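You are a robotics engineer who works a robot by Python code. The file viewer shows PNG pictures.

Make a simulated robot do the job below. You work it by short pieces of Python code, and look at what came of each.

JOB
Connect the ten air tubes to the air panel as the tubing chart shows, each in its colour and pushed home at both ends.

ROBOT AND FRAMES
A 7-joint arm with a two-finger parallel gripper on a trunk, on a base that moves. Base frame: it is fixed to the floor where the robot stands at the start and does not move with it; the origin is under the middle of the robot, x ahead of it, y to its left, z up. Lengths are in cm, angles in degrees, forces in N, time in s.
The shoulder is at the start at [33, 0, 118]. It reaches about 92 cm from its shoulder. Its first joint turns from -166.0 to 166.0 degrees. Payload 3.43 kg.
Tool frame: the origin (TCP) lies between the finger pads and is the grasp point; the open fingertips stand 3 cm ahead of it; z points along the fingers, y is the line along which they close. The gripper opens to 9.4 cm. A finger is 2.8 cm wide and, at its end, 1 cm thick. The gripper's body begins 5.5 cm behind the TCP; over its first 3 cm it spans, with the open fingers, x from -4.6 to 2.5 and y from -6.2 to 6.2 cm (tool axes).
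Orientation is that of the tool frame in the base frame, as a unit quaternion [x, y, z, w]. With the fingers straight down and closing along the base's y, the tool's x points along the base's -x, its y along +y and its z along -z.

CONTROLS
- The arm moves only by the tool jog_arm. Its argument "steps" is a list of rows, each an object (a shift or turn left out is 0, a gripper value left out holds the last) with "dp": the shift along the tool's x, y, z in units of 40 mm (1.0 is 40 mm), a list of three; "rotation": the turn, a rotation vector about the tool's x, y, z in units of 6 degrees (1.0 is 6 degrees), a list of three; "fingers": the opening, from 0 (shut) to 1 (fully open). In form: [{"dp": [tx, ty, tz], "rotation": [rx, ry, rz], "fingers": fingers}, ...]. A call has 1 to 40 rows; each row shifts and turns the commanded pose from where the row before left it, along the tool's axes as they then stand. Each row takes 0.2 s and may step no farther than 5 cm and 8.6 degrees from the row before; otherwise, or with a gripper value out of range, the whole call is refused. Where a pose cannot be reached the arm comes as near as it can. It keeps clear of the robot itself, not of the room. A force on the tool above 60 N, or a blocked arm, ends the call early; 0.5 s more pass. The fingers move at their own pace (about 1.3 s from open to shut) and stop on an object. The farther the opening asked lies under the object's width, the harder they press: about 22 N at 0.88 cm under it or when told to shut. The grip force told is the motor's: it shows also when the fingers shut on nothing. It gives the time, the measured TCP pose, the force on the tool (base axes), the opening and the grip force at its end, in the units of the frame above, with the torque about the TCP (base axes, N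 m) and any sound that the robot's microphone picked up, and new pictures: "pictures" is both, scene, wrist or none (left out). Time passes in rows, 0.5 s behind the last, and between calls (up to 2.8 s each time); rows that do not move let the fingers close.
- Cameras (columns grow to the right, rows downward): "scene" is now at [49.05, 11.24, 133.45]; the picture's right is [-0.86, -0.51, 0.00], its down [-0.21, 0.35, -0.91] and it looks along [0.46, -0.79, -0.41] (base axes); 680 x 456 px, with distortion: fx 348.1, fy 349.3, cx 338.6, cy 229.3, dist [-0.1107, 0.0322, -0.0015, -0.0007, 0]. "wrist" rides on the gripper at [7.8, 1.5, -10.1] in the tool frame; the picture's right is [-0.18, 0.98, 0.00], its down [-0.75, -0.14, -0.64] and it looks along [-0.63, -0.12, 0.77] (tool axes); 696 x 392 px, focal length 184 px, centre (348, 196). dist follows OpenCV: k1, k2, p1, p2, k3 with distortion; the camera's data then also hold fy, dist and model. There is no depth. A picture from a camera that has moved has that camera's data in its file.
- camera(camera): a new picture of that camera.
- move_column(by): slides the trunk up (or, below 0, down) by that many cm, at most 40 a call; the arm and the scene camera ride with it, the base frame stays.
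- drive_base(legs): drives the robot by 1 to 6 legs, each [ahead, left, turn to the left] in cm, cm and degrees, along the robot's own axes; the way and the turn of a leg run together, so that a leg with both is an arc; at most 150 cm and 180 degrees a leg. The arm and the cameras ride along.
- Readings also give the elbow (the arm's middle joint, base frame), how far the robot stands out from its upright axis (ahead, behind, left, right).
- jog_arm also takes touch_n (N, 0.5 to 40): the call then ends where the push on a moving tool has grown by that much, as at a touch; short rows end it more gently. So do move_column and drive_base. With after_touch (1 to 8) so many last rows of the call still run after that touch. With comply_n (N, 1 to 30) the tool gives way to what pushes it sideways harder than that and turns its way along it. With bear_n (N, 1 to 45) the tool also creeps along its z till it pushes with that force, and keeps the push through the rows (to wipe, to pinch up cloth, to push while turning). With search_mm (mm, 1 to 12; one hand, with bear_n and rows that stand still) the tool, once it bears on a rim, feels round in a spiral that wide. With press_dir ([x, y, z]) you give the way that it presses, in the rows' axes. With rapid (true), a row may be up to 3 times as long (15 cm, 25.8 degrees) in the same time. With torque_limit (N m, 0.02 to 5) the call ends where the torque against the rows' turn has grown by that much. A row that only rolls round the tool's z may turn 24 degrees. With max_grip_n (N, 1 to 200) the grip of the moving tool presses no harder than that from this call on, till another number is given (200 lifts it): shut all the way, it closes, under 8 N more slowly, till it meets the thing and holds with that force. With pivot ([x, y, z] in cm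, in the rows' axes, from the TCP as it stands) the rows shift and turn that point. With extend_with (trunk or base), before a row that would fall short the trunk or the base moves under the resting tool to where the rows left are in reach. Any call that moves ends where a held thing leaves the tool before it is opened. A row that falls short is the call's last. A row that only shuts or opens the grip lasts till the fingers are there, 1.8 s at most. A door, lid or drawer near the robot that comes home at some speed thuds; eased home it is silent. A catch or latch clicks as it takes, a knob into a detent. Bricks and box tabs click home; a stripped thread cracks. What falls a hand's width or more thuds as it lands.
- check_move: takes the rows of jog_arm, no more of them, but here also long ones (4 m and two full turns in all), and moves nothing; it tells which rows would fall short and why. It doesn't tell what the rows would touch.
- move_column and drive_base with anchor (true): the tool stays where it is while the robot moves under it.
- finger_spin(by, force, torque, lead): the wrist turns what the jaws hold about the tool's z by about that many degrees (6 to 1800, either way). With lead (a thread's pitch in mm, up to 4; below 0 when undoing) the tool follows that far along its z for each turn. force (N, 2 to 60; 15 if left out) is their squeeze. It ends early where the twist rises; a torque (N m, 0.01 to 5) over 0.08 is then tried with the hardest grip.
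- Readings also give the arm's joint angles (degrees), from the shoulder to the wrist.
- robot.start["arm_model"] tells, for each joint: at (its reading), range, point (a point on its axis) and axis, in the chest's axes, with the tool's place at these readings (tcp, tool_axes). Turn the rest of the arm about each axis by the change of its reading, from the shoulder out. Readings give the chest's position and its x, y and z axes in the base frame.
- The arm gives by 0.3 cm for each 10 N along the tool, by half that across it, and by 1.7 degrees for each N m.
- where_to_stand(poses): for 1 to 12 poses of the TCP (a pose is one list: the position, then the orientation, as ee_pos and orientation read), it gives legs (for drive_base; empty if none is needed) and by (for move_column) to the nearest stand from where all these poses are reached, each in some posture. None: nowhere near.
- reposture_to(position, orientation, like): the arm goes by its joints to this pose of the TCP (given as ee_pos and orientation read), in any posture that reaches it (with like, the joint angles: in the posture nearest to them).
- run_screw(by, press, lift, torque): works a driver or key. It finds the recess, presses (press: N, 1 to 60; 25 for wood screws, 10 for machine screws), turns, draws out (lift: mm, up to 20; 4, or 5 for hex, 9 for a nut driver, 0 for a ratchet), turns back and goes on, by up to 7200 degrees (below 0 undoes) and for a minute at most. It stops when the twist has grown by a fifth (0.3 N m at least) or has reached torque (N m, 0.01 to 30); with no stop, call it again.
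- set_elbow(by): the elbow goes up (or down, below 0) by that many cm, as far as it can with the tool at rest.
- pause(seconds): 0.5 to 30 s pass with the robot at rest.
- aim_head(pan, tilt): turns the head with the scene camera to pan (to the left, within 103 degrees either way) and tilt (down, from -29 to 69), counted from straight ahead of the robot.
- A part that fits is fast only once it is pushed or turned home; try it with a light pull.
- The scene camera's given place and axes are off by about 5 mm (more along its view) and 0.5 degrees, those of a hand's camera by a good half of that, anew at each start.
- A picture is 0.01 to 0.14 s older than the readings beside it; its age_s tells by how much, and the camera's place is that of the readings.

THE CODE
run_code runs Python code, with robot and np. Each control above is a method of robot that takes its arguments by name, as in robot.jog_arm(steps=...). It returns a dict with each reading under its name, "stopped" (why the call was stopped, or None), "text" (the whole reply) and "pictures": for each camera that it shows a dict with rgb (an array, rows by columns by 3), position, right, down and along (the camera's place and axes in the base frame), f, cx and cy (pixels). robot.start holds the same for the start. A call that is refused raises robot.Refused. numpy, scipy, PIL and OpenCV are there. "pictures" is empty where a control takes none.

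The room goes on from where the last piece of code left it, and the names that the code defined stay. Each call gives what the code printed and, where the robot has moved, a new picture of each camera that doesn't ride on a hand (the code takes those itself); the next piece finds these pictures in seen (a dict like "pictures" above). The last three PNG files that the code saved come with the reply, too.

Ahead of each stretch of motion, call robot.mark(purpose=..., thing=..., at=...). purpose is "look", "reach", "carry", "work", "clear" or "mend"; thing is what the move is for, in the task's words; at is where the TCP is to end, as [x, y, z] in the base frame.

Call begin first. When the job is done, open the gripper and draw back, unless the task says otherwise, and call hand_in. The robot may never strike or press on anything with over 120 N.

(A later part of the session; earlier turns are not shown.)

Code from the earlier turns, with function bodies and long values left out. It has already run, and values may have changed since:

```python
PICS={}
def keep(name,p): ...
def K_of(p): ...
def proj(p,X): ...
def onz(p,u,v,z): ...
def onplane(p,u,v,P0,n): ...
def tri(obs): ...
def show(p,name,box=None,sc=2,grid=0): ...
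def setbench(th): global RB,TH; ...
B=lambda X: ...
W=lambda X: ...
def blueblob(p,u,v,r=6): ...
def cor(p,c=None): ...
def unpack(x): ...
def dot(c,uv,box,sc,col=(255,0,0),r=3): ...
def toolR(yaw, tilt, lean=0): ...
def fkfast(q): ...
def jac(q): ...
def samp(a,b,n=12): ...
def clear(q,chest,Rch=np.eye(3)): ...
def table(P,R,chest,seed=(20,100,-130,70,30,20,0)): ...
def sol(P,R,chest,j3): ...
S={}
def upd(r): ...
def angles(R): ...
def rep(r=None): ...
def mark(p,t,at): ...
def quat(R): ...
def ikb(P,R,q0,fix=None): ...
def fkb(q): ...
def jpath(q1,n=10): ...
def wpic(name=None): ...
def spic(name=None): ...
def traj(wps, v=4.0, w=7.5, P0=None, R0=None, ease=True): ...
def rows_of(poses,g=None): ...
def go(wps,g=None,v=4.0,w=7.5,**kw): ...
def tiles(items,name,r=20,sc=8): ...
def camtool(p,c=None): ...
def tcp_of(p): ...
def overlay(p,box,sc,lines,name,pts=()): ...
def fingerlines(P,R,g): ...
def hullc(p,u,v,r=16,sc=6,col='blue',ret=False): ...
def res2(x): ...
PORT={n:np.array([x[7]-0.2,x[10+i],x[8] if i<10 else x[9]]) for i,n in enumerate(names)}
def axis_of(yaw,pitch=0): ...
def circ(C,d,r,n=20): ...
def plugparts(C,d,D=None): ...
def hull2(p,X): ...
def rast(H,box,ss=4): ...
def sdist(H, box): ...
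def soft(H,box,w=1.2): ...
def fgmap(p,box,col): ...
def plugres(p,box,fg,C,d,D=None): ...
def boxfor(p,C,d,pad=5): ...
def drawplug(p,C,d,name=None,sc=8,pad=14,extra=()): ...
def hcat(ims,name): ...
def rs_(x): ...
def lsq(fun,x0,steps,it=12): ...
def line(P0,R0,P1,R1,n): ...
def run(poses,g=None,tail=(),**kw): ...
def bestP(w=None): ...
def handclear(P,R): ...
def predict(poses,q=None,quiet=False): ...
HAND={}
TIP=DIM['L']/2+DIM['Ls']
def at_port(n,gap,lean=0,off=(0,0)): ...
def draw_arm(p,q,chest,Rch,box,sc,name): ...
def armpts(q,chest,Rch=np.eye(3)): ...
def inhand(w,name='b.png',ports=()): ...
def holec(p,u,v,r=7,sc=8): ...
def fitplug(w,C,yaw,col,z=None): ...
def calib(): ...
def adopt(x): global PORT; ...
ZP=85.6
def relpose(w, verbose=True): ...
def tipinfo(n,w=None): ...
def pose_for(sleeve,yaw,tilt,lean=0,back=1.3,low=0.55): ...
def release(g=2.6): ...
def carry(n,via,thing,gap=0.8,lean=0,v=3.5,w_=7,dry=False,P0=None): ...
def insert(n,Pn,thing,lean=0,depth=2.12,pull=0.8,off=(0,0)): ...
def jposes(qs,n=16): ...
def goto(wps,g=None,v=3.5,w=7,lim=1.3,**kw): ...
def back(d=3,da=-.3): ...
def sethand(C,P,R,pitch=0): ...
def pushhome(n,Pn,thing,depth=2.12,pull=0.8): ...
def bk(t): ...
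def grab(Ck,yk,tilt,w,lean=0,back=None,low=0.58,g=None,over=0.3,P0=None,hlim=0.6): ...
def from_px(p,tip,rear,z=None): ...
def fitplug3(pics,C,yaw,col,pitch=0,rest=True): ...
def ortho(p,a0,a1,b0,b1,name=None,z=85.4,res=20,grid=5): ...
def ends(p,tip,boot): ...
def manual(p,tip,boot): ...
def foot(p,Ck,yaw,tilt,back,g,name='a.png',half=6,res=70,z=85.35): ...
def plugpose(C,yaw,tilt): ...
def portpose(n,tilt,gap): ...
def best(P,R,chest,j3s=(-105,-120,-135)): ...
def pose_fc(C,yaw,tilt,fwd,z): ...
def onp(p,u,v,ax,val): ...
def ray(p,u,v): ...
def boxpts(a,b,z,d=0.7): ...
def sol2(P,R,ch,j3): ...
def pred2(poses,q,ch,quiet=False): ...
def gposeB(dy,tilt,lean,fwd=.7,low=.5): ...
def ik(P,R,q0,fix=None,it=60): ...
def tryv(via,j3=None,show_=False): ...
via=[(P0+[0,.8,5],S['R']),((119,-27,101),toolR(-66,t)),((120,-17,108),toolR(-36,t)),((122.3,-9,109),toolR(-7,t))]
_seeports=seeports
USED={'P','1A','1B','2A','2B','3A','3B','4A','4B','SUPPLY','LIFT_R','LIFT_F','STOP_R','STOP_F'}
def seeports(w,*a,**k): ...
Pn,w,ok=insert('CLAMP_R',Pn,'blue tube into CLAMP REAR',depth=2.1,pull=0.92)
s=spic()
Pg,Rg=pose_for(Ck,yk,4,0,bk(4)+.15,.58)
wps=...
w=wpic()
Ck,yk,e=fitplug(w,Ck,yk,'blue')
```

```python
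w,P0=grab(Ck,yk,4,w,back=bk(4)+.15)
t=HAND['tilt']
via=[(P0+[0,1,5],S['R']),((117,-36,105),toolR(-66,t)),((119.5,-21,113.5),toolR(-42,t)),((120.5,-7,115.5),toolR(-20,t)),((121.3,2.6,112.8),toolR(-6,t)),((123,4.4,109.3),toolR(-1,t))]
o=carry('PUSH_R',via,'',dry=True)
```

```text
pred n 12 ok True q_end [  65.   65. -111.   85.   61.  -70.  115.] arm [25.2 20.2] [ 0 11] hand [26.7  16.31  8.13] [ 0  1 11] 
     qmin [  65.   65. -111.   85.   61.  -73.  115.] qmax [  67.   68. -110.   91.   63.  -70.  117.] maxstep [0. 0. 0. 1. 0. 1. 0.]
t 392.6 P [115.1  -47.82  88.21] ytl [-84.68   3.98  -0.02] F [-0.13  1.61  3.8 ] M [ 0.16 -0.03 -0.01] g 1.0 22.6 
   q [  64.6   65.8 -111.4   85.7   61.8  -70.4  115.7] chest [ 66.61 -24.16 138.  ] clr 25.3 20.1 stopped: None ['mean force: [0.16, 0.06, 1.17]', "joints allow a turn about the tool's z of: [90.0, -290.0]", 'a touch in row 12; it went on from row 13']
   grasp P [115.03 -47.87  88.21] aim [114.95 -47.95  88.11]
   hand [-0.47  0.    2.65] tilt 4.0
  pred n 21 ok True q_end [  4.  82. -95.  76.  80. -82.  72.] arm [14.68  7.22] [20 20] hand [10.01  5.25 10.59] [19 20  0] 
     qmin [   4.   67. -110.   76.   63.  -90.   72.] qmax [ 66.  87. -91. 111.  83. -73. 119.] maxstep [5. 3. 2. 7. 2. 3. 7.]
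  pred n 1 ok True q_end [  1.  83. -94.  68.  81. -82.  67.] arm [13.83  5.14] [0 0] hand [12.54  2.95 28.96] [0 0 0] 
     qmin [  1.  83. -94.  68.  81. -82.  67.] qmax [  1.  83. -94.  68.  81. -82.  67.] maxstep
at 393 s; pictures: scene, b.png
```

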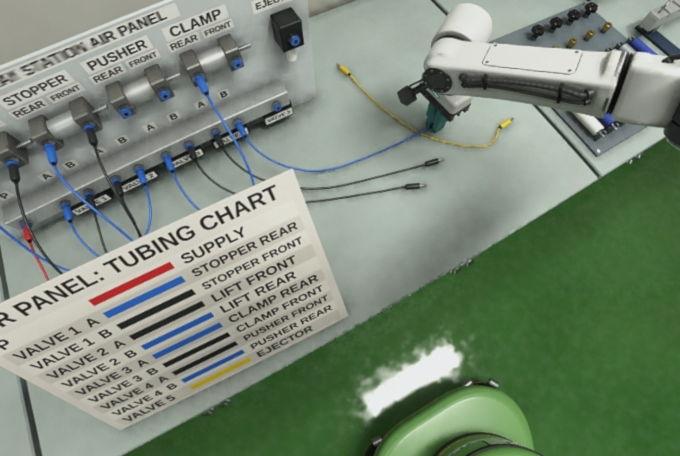

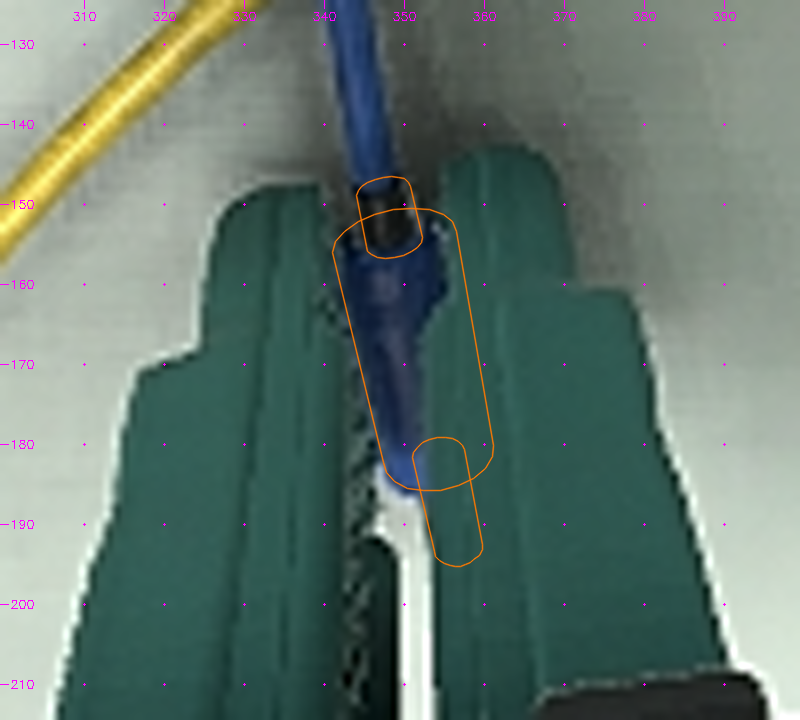

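```python
Pn,w=carry('PUSH_R',via,'blue tube of VALVE 4 B to PUSHER REAR')
```

```text
pred n 21 ok True q_end [  4.  82. -95.  76.  80. -82.  72.] arm [14.68  7.22] [20 20] hand [10.01  5.25 10.59] [19 20  0] 
     qmin [   4.   67. -110.   76.   63.  -90.   72.] qmax [ 66.  87. -91. 111.  83. -73. 119.] maxstep [5. 3. 2. 7. 2. 3. 7.]
  pred n 1 ok True q_end [  1.  83. -94.  68.  81. -82.  67.] arm [13.83  5.14] [0 0] hand [12.54  2.95 28.96] [0 0 0] 
     qmin [  1.  83. -94.  68.  81. -82.  67.] qmax [  1.  83. -94.  68.  81. -82.  67.] maxstep 
t 397.3 P [124.55   4.36 108.26] ytl [ 0.63  3.58 -0.11] F [ 0.07  1.14 -0.4 ] M [0.01 0.01 0.01] g 1.0 22.1 
   q [  4.3  80.5 -93.8  75.8  78.1 -83.   71.6] chest [ 66.55 -24.03 138.86] clr 14.3 7.3 stopped: None ["joints allow a turn about the tool's z of: [100.0, -240.0]"]
   rows 21 err [-0.22 -0.06 -0.38] 0.76 deg
   relpose ['PUSH_F', 'CLAMP_F', 'EJECT', '5'] [ 0.03  0.   -0.1   0.03 -0.02  0.04] rms 0.07
   tip-port cam [-1.05  0.01 -0.41] read [-1.06 -0.   -0.29] w130
at 397 s; pictures: scene, a.png, b.png
```

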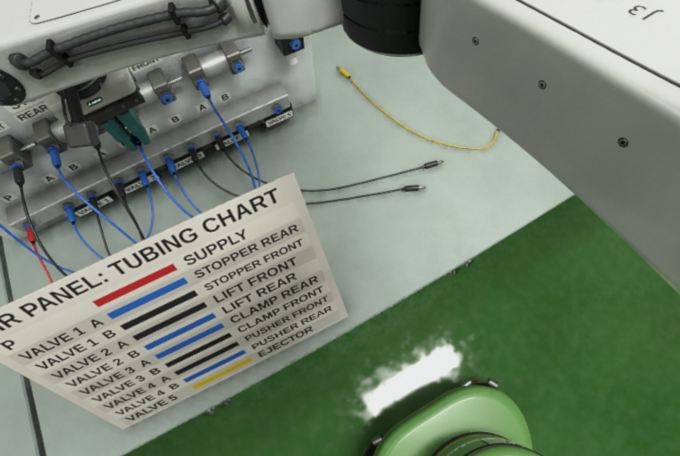

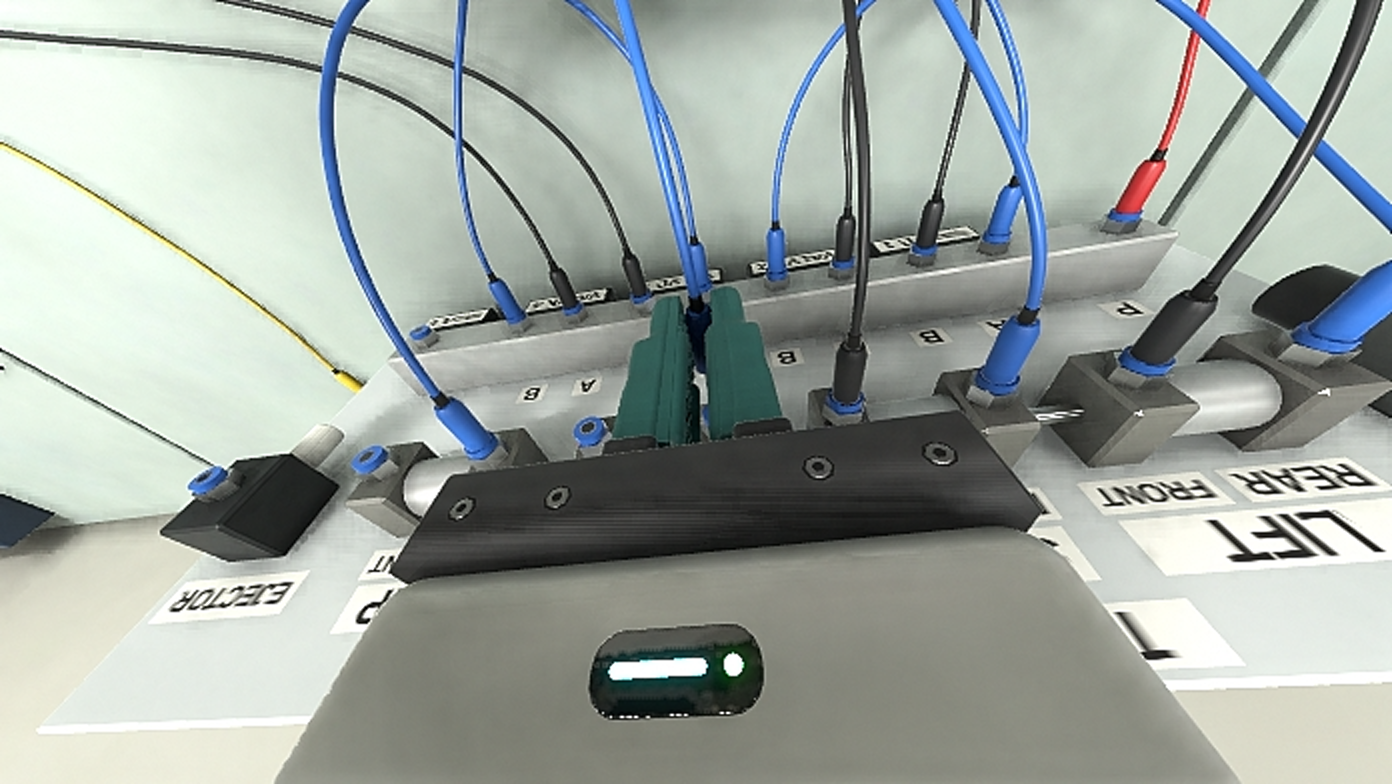

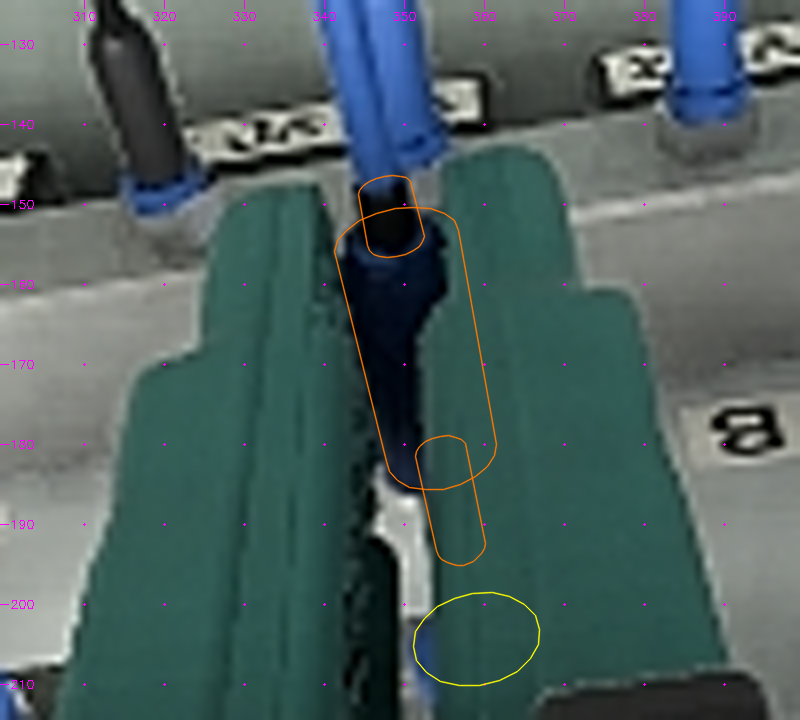

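```python
def plugin(n,Pn,w,thing,depth=2.1,pull=0.92):
    Pn=(Pn+bestP(w))/2;Pa,Ra=at_port(n,.35)
    if np.abs((Pn-Pa)[1:]).max()>0.2:
        mark('work',thing,at_port(n,-1.5)[0])
        run(line(Pn,S['R'],Pa,Ra,2));Pn,w=tipinfo(n);Pn=(Pn+bestP(w))/2
        if np.abs((Pn-Pa)[1:]).max()>0.3: print('NOT IN LINE');return Pn,w,False
    Pn,w,ok=insert(n,Pn,thing,depth=depth,pull=pull)
    if 'snap' in S['r']['text']: USED.add(n)
    show(w,'a.png');return Pn,w,ok
Pn,w,ok=plugin('PUSH_R',Pn,w,'blue tube into PUSHER REAR')
```

```text
t 397.9 P [125.     4.5  108.64] ytl [-0.53  4.38  0.02] F [-0.79  0.35 -0.8 ] M [-0.01 -0.    0.01] g 1.0 22.0 
   q [  3.8  80.6 -93.6  74.8  77.7 -82.7  72. ] chest [ 66.55 -24.03 138.86] clr 14.2 7.1 stopped: None ["joints allow a turn about the tool's z of: [100.0, -240.0]"]
   rows 2 err [-0.22  0.08  0.  ]
   relpose ['PUSH_F', 'CLAMP_F', 'EJECT'] [-0.03  0.01 -0.01  0.01  0.01  0.01] rms 0.08
   tip-port cam [-0.45  0.01 -0.03] read [-0.5   0.06  0.04] w131
t 401.7 P [127.1    4.56 108.5 ] ytl [0.29 3.79 0.15] F [ 9.24  3.68 -4.5 ] M [ 0.08 -0.13  0.09] g 1.0 22.2 
   q [  1.5  80.4 -92.3  68.2  78.2 -82.6  66.9] chest [ 66.66 -24.   138.75] clr 13.3 5.2 stopped: None ["joints allow a turn about the tool's z of: [110.0, -240.0]", 'heard: snap']
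   rows 17 err [ 0.34  0.14 -0.14]
   relpose ['PUSH_F', 'CLAMP_F', 'EJECT'] [-0.09  0.11 -0.05 -0.12  0.03  0.01] rms 0.31
   tip-port cam [ 1.38  0.11 -0.11] read [ 1.48  0.09 -0.08] w132
   INSERT PUSH_R ok depth 1.38 pull 9.2
at 402 s; pictures: scene, b.png, a.png
```

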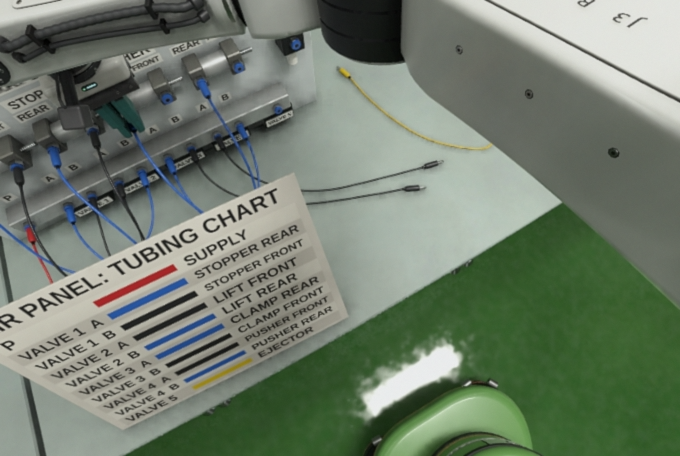

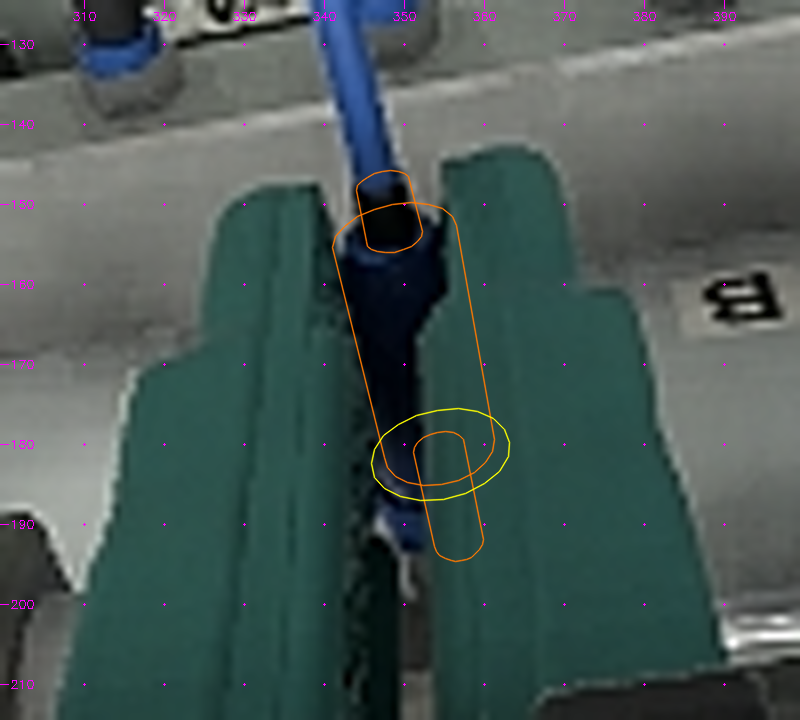

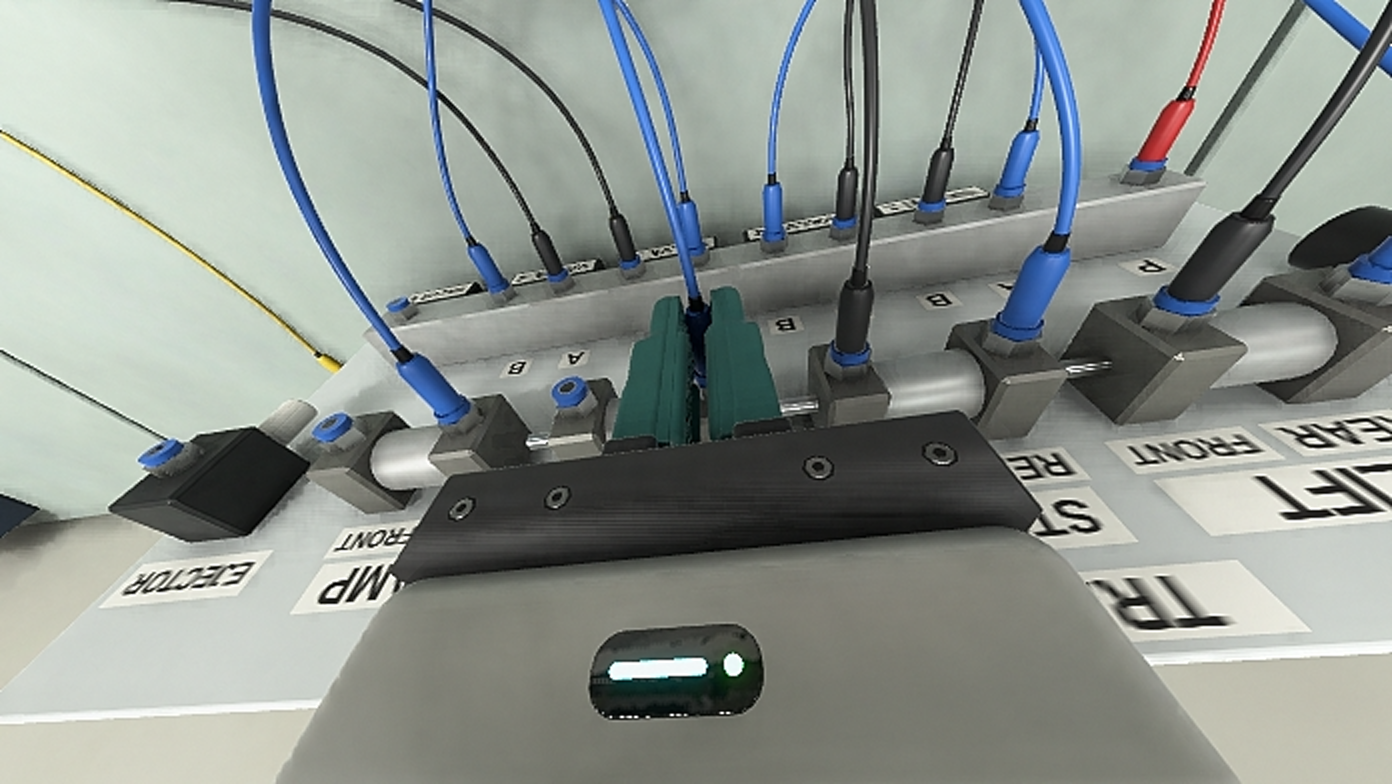

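```python
s=spic();Ck,yk,e=fitplug(s,(107.3,-42.3,ZP),-99,'black');print(Ck,yk,e)
Pg,Rg=pose_for(Ck,yk,2,0,bk(2)+.15,.58)
mark('clear','blue tube at PUSHER REAR',back()[0]);release(2.6)
wps=[back(3.2,-.4),((124,-6,114),toolR(-14,3)),((118.5,-23,110),toolR(-46,2)),((109.5,-38.5,99),toolR(yk+12,2)),(Pg+[0,0,3.4],Rg)]
mark('reach','black tube of VALVE 4 A, free plug',Pg)
goto(wps,v=3.8)
w=wpic();show(w,'a.png')
Ck,yk,e=fitplug(w,Ck,yk,'black');print(Ck,yk,e)
drawplug(cor(w),Ck,axis_of(yk),'b.png',pad=25)
```

```text
[107.28 -41.73  85.6 ] -100.97364868647074 0.07199044320071062
   released g 2.59 F [-0.28  0.86 -0.1 ] []
  pred n 19 ok True q_end [  77.   60. -112.  109.   53.  -82.  141.] arm [14.21  6.44] [0 0] hand [10.54  3.32 11.88] [10  0 18] 
     qmin [   2.   60. -112.   69.   53.  -91.   68.] qmax [ 77.  83. -90. 116.  80. -82. 141.] maxstep [6. 3. 3. 7. 3. 3. 6.]
t 407.7 P [107.2  -41.35  91.79] ytl [-100.64    2.26   -0.13] F [ 0.24 -0.15 -0.1 ] M [-0.01  0.01  0.  ] g 2.59 0.0 
   q [  77.2   61.2 -112.   110.3   53.9  -83.7  141.6] chest [ 66.47 -24.06 137.86] clr 19.1 23.0 stopped: None ["joints allow a turn about the tool's z of: [70.0, -340.0]"]
   rows 19 err [-0.17 -0.09  0.32] 0.44 deg
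[107.44 -41.81  85.6 ] -101.36963134845908 0.25995836581013665
at 408 s; pictures: scene, a.png, b.png
```

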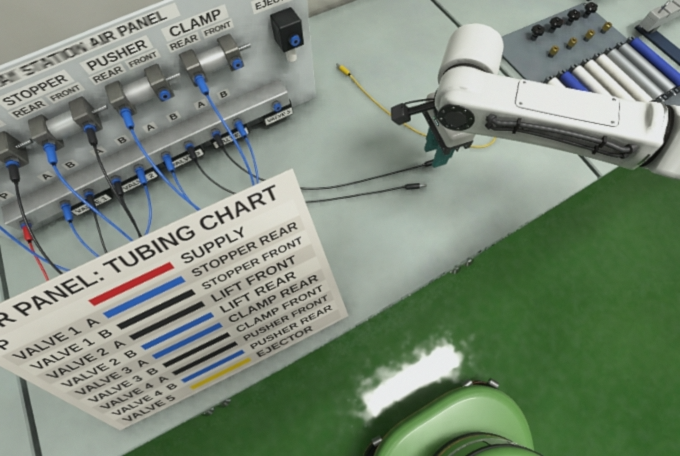

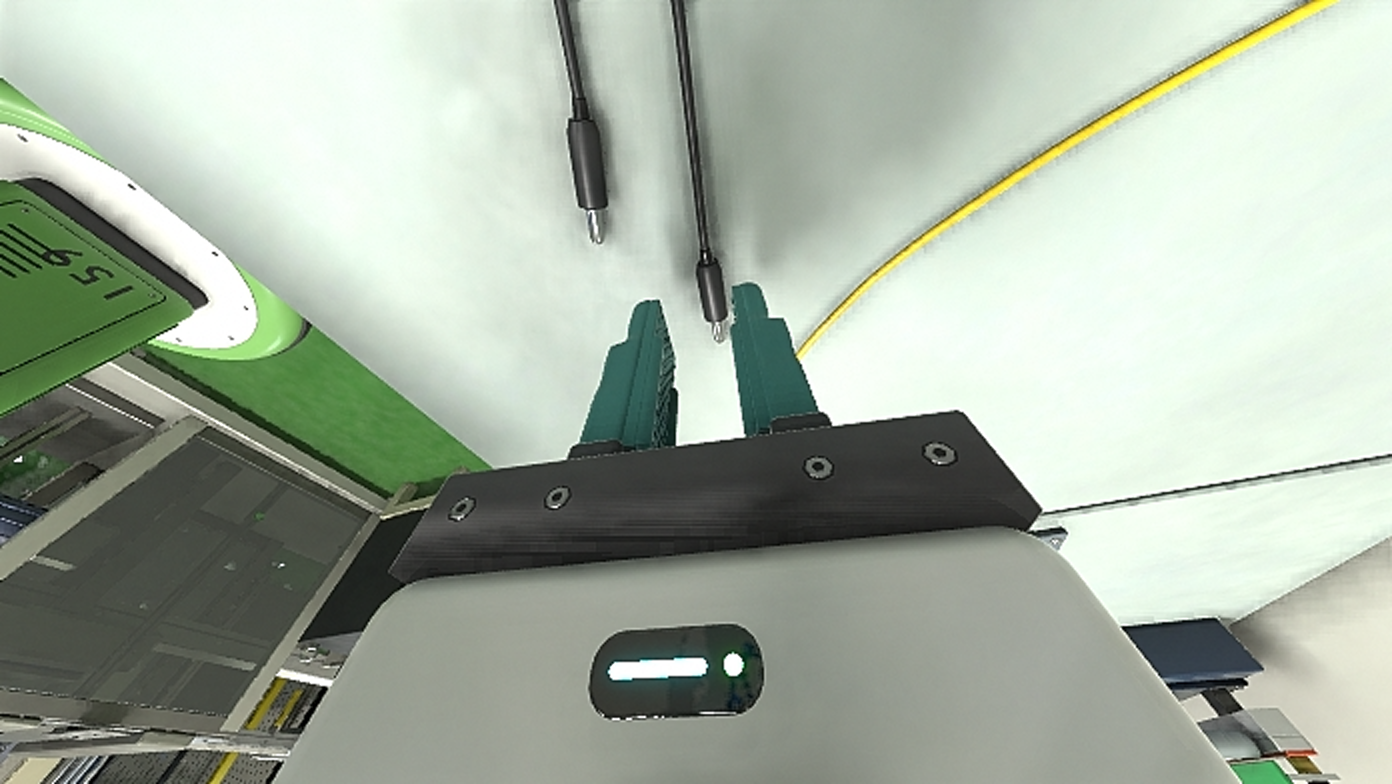

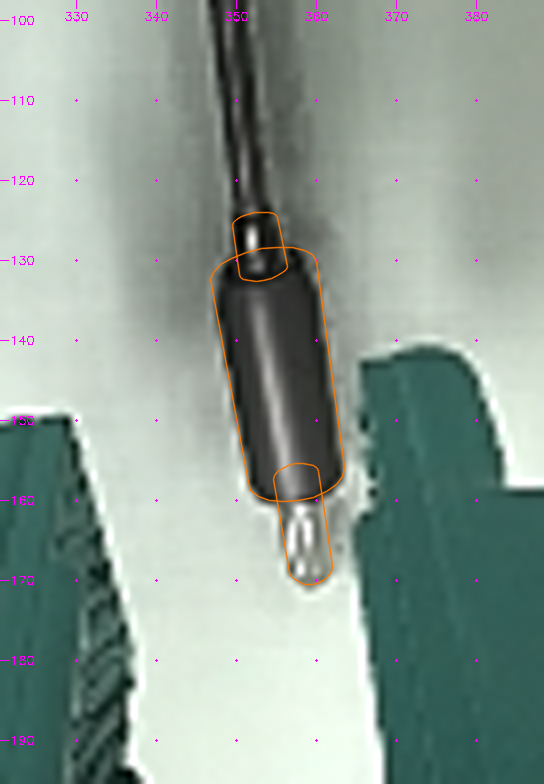

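```python
w,P0=grab(Ck,yk,2,w,back=bk(2)+.12)
t=HAND['tilt']
via=[(P0+[.5,1,5],S['R']),((113,-33,104),toolR(-76,t)),((118.5,-22,112.5),toolR(-48,t)),((120.5,-10,115),toolR(-22,t)),((121.5,-2.8,112.8),toolR(-6,t)),((123.2,-2,109.3),toolR(-1,t))]
o=carry('PUSH_F',via,'',dry=True)
```

```text
pred n 13 ok True q_end [  76.   58. -114.  104.   51.  -80.  140.] arm [18.96 22.66] [12 12] hand [19.59 17.54  8.18] [ 0  0 12] 
     qmin [  76.   58. -114.  104.   51.  -83.  140.] qmax [  77.   61. -112.  110.   54.  -80.  141.] maxstep [0. 0. 0. 1. 0. 1. 0.]
t 411.4 P [107.62 -41.39  88.15] ytl [-101.78    1.65    0.02] F [ 0.49 -0.41  0.3 ] M [ 0.01 -0.02  0.01] g 1.0 21.7 
   q [  76.2   58.4 -113.9  104.4   51.6  -79.5  140.3] chest [ 66.49 -24.01 138.06] clr 19.1 22.8 stopped: None ['mean force: [0.39, 0.08, 0.99]', "joints allow a turn about the tool's z of: [70.0, -330.0]", 'a touch in row 13; it went on from row 14']
   grasp P [107.5  -41.47  88.09] aim [107.53 -41.37  88.07]
   hand [-0.28  0.    2.5 ] tilt 1.7
  pred n 19 ok True q_end [ 13.  80. -92.  81.  79. -86.  68.] arm [15.84  6.46] [18 18] hand [10.95  4.7  10.61] [17 18  0] 
     qmin [  13.   60. -112.   81.   53.  -94.   68.] qmax [ 76.  83. -88. 116.  82. -82. 143.] maxstep [5. 3. 3. 6. 3. 3. 7.]
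  pred n 1 ok True q_end [ 10.  80. -91.  74.  79. -85.  64.] arm [15.62  4.41] [0 0] hand [13.55  2.4  28.95] [0 0 0] 
     qmin [ 10.  80. -91.  74.  79. -85.  64.] qmax [ 10.  80. -91.  74.  79. -85.  64.] maxstep
at 411 s; pictures: scene, b.png
```

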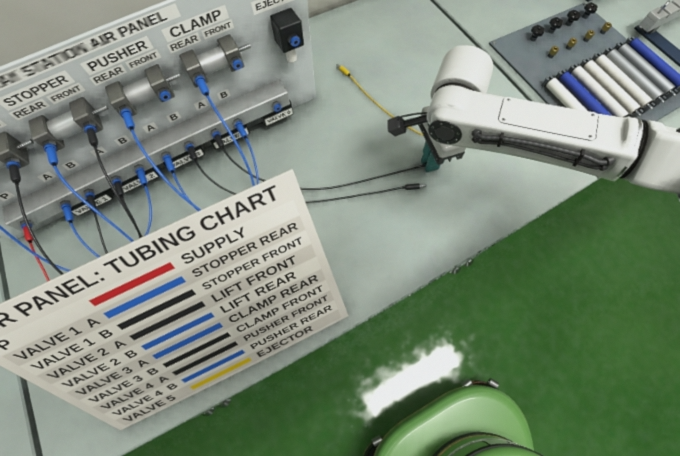

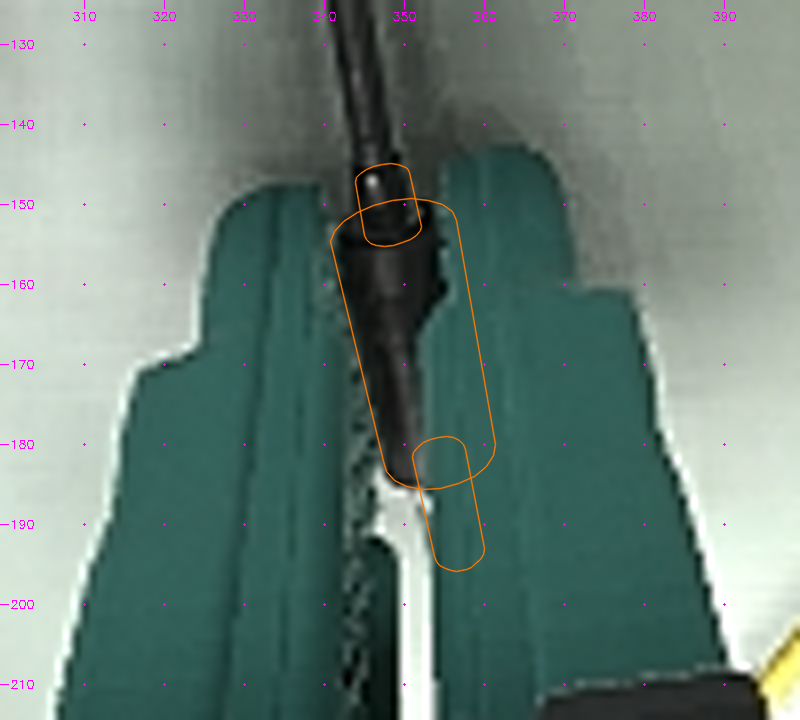

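```python
Pn,w=carry('PUSH_F',via,'black tube of VALVE 4 A to PUSHER FRONT')
```

```text
pred n 19 ok True q_end [ 13.  80. -92.  81.  79. -86.  68.] arm [15.84  6.46] [18 18] hand [10.95  4.7  10.61] [17 18  0] 
     qmin [  13.   60. -112.   81.   53.  -94.   68.] qmax [ 76.  83. -88. 116.  82. -82. 143.] maxstep [5. 3. 3. 6. 3. 3. 7.]
  pred n 1 ok True q_end [ 10.  80. -91.  74.  79. -85.  64.] arm [15.62  4.41] [0 0] hand [13.55  2.4  28.95] [0 0 0] 
     qmin [ 10.  80. -91.  74.  79. -85.  64.] qmax [ 10.  80. -91.  74.  79. -85.  64.] maxstep 
t 415.7 P [124.7   -1.77 108.29] ytl [ 0.06  1.86 -0.15] F [-0.14  0.18  0.3 ] M [0.   0.   0.01] g 1.0 22.2 
   q [ 12.5  79.1 -92.   81.6  77.7 -86.   69. ] chest [ 66.72 -24.   138.32] clr 15.5 6.5 stopped: None ["joints allow a turn about the tool's z of: [120.0, -240.0]"]
   rows 19 err [-0.38  0.21 -0.23] 0.26 deg
   relpose ['CLAMP_F', 'EJECT'] [-0.02  0.01  0.03 -0.04 -0.    0.01] rms 0.11
   tip-port cam [-1.05  0.23 -0.3 ] read [-1.06  0.25 -0.28] w136
at 416 s; pictures: scene, a.png, b.png
```

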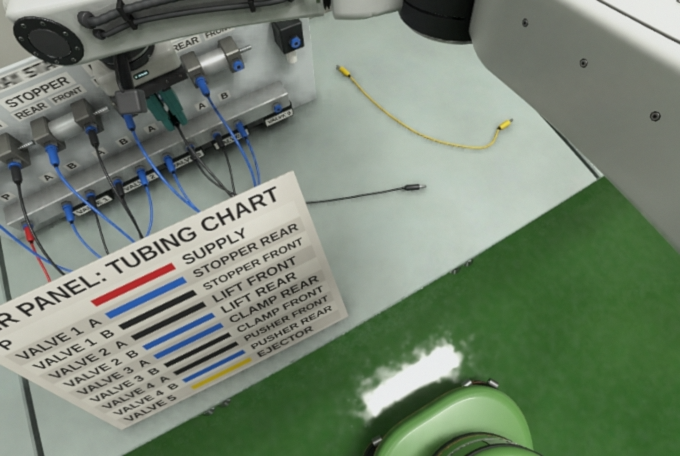

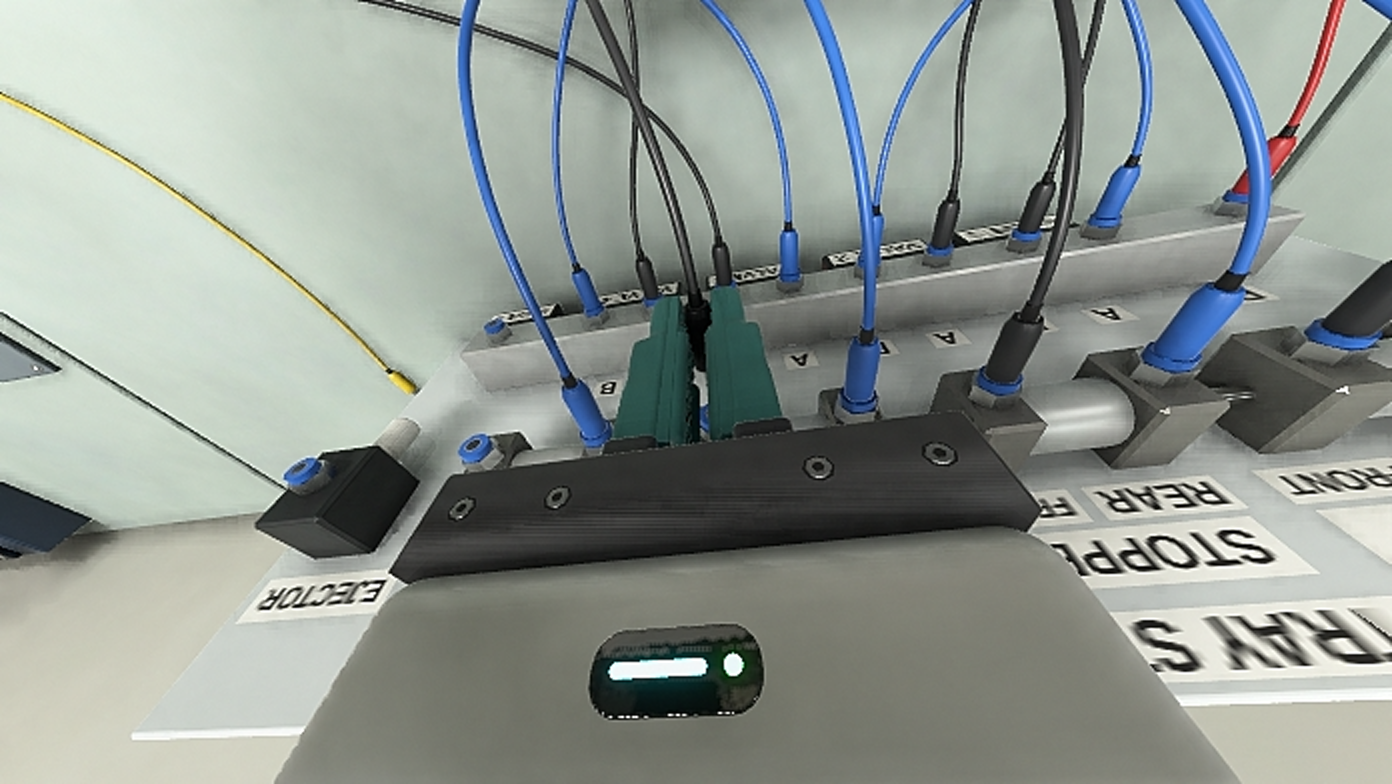

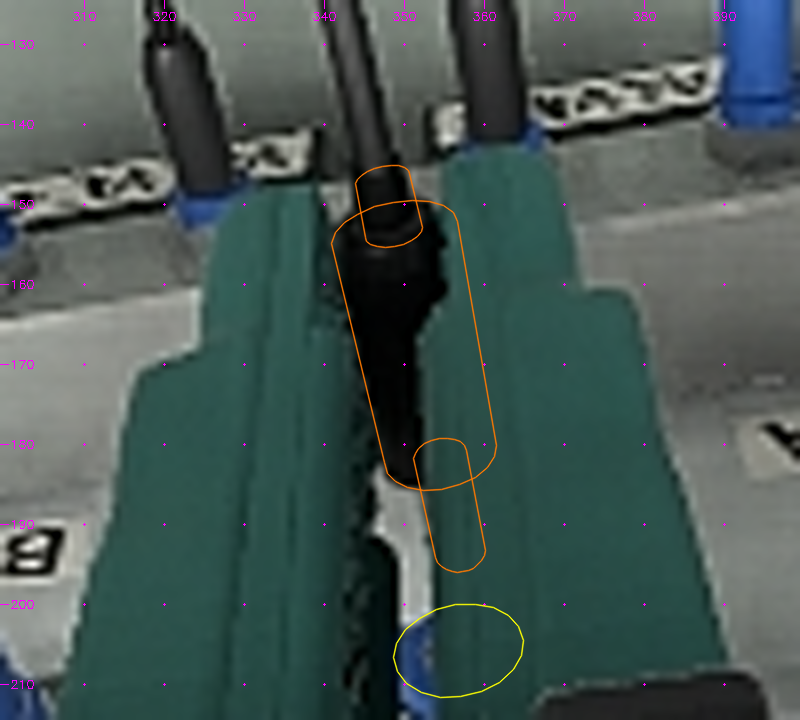

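```python
Pn,w,ok=plugin('PUSH_F',Pn,w,'black tube into PUSHER FRONT')
s=spic();ortho(s,85,145,-75,5,'c.png',res=14)
```

```text
t 416.8 P [125.61  -2.04 108.59] ytl [ 0.06  1.86 -0.15] F [0.02 0.41 0.1 ] M [-0.    0.02 -0.02] g 1.0 21.7 
   q [ 12.2  79.4 -91.6  79.7  78.  -86.1  67.5] chest [ 66.72 -24.   138.32] clr 15.9 5.9 stopped: None ["joints allow a turn about the tool's z of: [110.0, -240.0]"]
   rows 2 err [ 0.08 -0.05  0.07]
   relpose ['CLAMP_F', 'EJECT'] [ 0.09  0.15  0.06 -0.03 -0.03  0.04] rms 0.13
   tip-port cam [-0.29 -0.17 -0.04] read [-0.25 -0.18 -0.01] w137
t 420.6 P [127.29  -1.91 108.47] ytl [0.06 1.95 0.09] F [ 9.19  1.01 -1.9 ] M [-0.   -0.18  0.01] g 1.0 21.6 
   q [  9.9  79.2 -90.4  74.2  78.  -85.8  64.1] chest [ 66.6  -23.95 138.28] clr 15.3 4.5 stopped: None ["joints allow a turn about the tool's z of: [110.0, -230.0]", 'heard: snap']
   rows 17 err [ 0.23  0.07 -0.05]
   relpose ['CLAMP_F', 'EJECT'] [-0.01  0.11 -0.08  0.02  0.01  0.02] rms 0.08
   tip-port cam [ 1.52  0.01 -0.01] read [ 1.45  0.05 -0.01] w138
   INSERT PUSH_F ok depth 1.52 pull 9.2
at 421 s; pictures: scene, b.png, a.png, c.png
```

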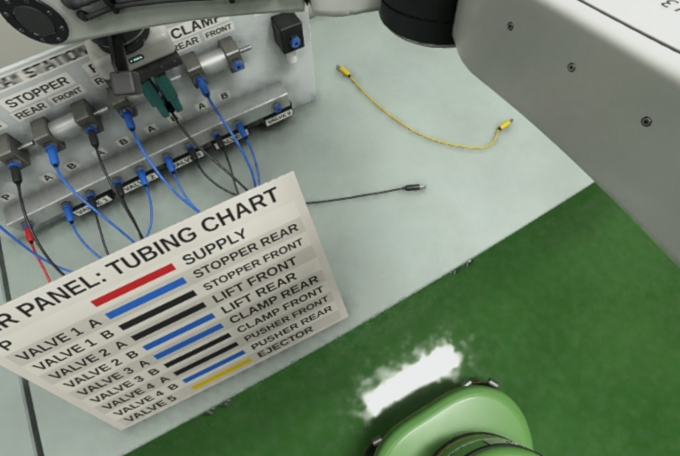

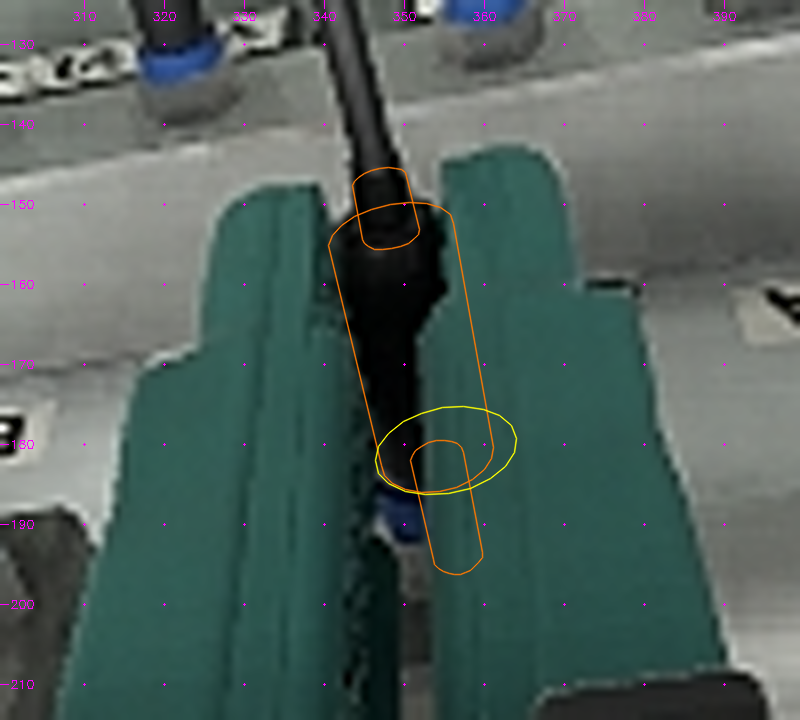

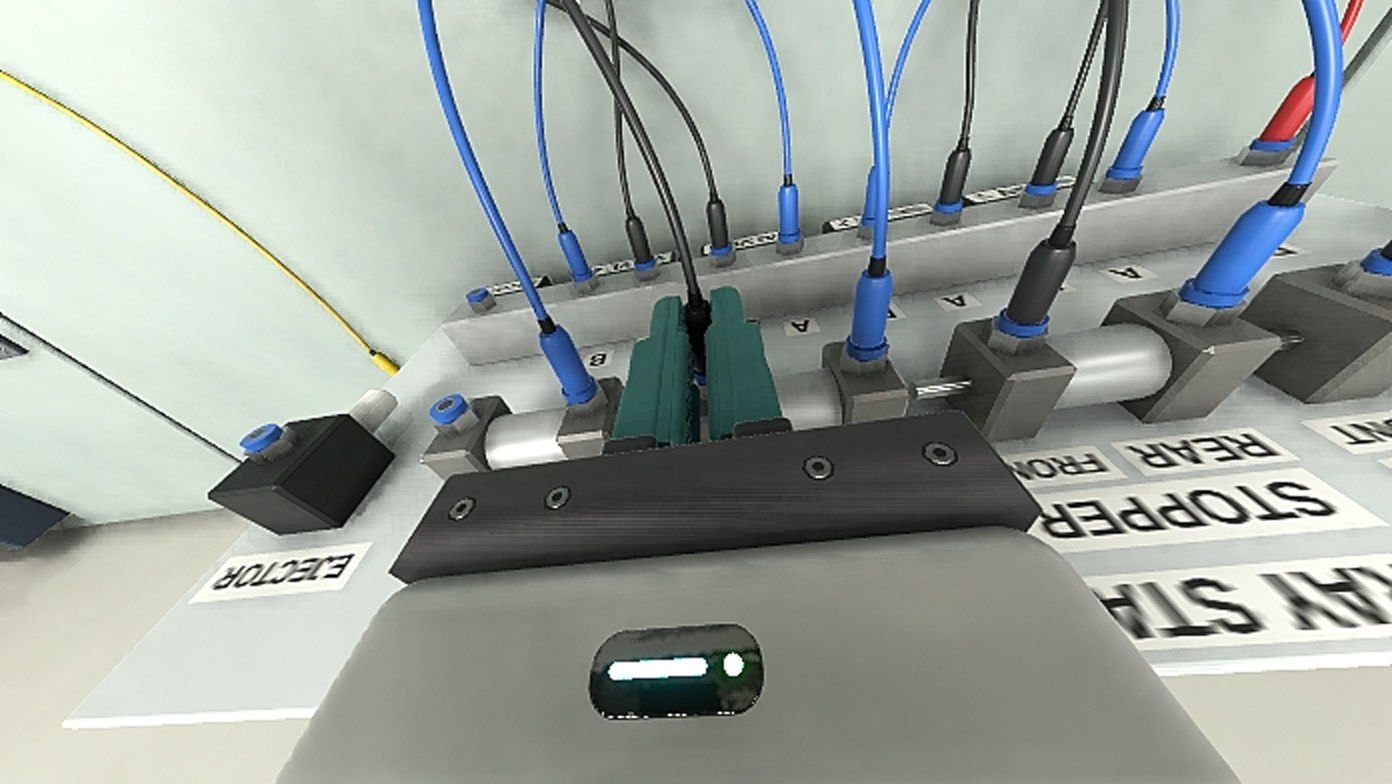

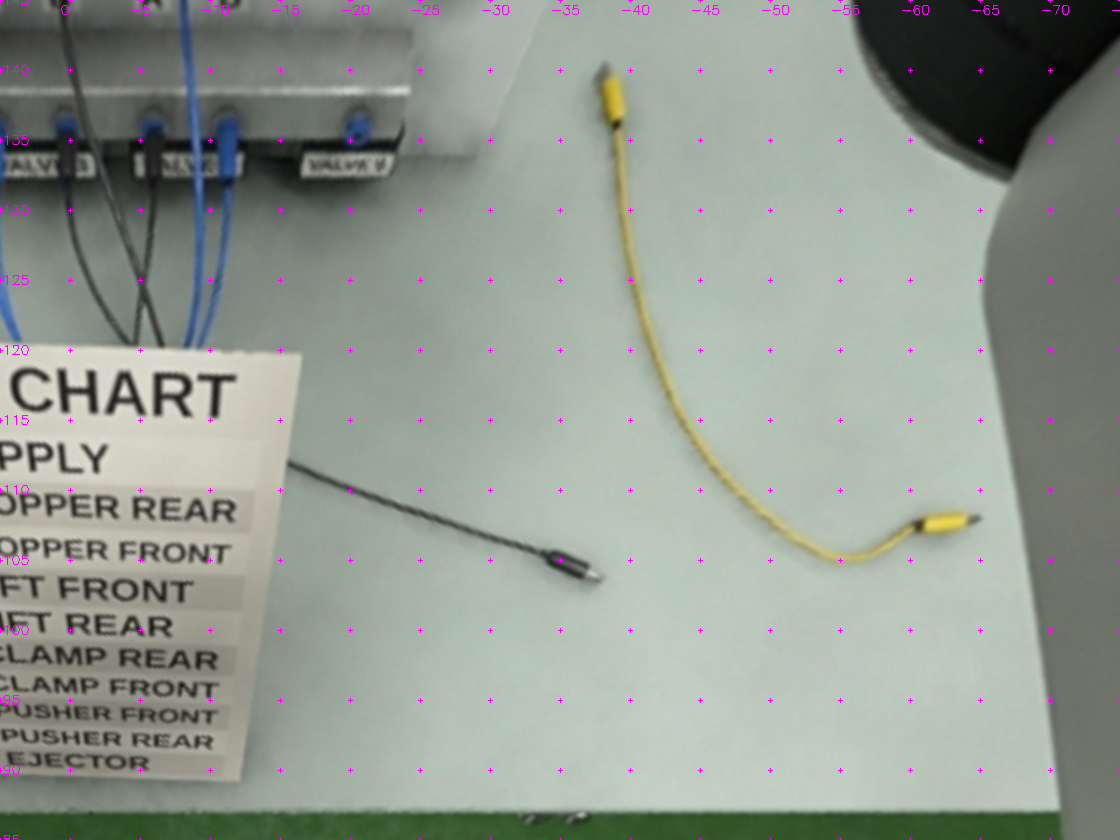

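```python
Cy,yy,e=fitplug(PICS['w122'] if 'w122' in PICS and 'dist' not in PICS['w122'] else s,(138,-38.7,ZP),10,'yellow');print(Cy,yy,e)
Cy2,yy2,e=fitplug(s,(138,-38.7,ZP),10,'yellow');print(Cy2,yy2,e)
for tilt in (20,24,28):
    Pg,Rg=pose_for(Cy2,yy2,tilt,0,bk(tilt)+.05,.58)
    wps=[back(3.2,-.4),((123.5,-12,114),toolR(0,6)),((123,-29,110),toolR(4,14)),((131,-39.5,98),toolR(yy2,tilt)),(Pg+[0,0,3.4],Rg)]
    o=predict(traj(wps,3.8,7));o=predict([0,(Pg,Rg)],o[-1][1])
    P5,R5=pose_for(PORT['5']+[-.8-TIP,0,0],0,tilt,0,bk(tilt),.58)
    print(tilt,best(P5,R5,S['chest'],(-95,-105,-115,-125)),np.round(handclear(P5,R5),1))
    print(robot.check_move(steps=rows_of(traj(wps+[(Pg,Rg)],3.8,7)))['text'])
```

```text
[137.73 -38.52  85.6 ] 12.69280130032269 0.16372426207819837
[137.61 -38.56  85.6 ] 10.769828322091762 0.10566952306322912
  pred n 17 ok True q_end [ 31.  66. -96.  44.  75. -49.   6.] arm [16.44  4.15] [ 0 16] hand [13.04  2.83 11.07] [ 5  0 16] 
     qmin [  11.   66. -100.   44.   63.  -90.    6.] qmax [ 56.  82. -89. 108.  79. -49.  70.] maxstep [ 8.  2.  2. 14.  5.  5.  7.]
  pred n 1 ok False q_end [ 20.  65. -98.  23.  90. -44.  -8.] arm [15.96  2.45] [0 0] hand [34.26  3.99  7.67] [0 0 0] 
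     qmin [ 20.  65. -98.  23.  90. -44.  -8.] qmax [ 20.  65. -98.  23.  90. -44.  -8.] maxstep 
20  4.3/ 4.5/ 4.5/ 4.8 [ 9.9  3.8 15.1]
every row is in reach
  pred n 17 ok True q_end [ 36.  66. -97.  51.  70. -46.  11.] arm [16.44  5.37] [ 0 16] hand [13.04  2.82 10.78] [ 5  0 16] 
     qmin [  11.   66. -100.   51.   60.  -90.   11.] qmax [ 57.  82. -89. 108.  79. -46.  70.] maxstep [ 7.  2.  2. 13.  4.  6.  6.]
  pred n 1 ok True q_end [ 30.  63. -96.  40.  74. -42.   4.] arm [20.73  4.7 ] [0 0] hand [34.31  4.07  7.38] [0 0 0] 
     qmin [ 30.  63. -96.  40.  74. -42.   4.] qmax [ 30.  63. -96.  40.  74. -42.   4.] maxstep 
24  3.1/ 3.1/ 3.4/ 4.1 [ 9.8  4.3 14.8]
every row is in reach
  pred n 17 ok True q_end [ 39.  65. -99.  56.  65. -42.  15.] arm [16.44  5.99] [0 0] hand [13.05  2.82 10.2 ] [ 5  0 16] 
     qmin [  11.   65. -101.   56.   57.  -90.   15.] qmax [ 58.  82. -89. 108.  79. -42.  70.] maxstep [ 7.  2.  2. 12.  4.  6.  5.]
  pred n 1 ok True q_end [ 35.  62. -98.  47.  69. -38.   9.] arm [22.92  6.01] [0 0] hand [34.31  4.2   6.8 ] [0 0 0] 
     qmin [ 35.  62. -98.  47.  69. -38.   9.] qmax [ 35.  62. -98.  47.  69. -38.   9.] maxstep 
28  1.8/ 2.0/ 2.7/ 3.7 [ 9.6  4.9 14.2]
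every row is in reach
at 421 s; pictures: scene
```

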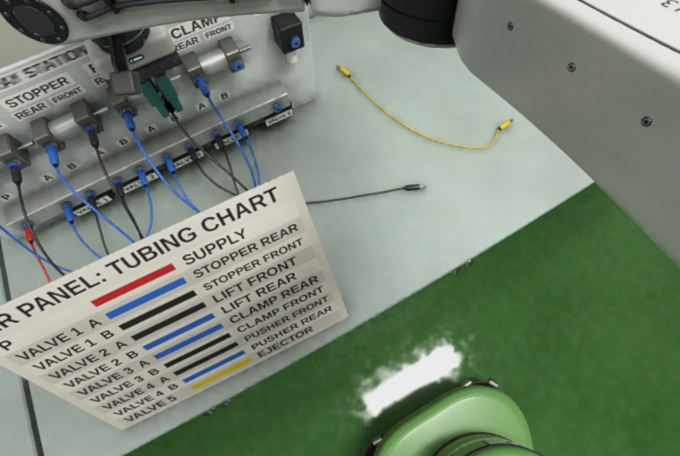

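```python
Ck=(Cy+Cy2)/2;yk=11.7
Pg,Rg=pose_for(Ck,yk,24,0,bk(24)+.05,.58)
mark('clear','black tube at PUSHER FRONT',back()[0]);release(2.6)
wps=[back(3.2,-.4),((123.5,-12,114),toolR(0,6)),((123,-29,110),toolR(4,14)),((131,-39.5,98),toolR(yk,24)),(Pg+[0,0,3.2],Rg)]
mark('reach','yellow tube for VALVE 5',Pg)
goto(wps,v=3.6)
w=wpic();show(w,'a.png')
Ck,yk,e=fitplug(w,Ck,yk,'yellow');print(Ck,yk,e)
drawplug(cor(w),Ck,axis_of(yk),'b.png',pad=25)
```

```text
released g 2.62 F [-0.16  0.27  1.  ] []
  pred n 18 ok True q_end [ 35.  65. -97.  50.  71. -45.   9.] arm [16.34  5.37] [ 0 17] hand [12.97  2.68 10.58] [ 6  0 17] 
     qmin [  10.   65. -100.   50.   61.  -90.    9.] qmax [ 57.  82. -89. 108.  79. -45.  70.] maxstep [ 7.  2.  2. 12.  4.  5.  6.]
t 426.6 P [136.16 -38.52  91.4 ] ytl [11.66 23.54  0.05] F [-0.03  1.12 -0.2 ] M [ 0.   -0.01 -0.01] g 2.62 0.0 
   q [ 35.3  64.9 -96.   50.5  69.5 -46.7   9.4] chest [ 66.53 -24.11 138.31] clr 23.7 5.2 stopped: None ["joints allow a turn about the tool's z of: [180.0, -180.0]"]
   rows 18 err [-0.16  0.3  -0.13] 0.46 deg
[137.73 -38.66  85.6 ] 12.822850812932886 0.16118834596560247
at 427 s; pictures: scene, a.png, b.png
```

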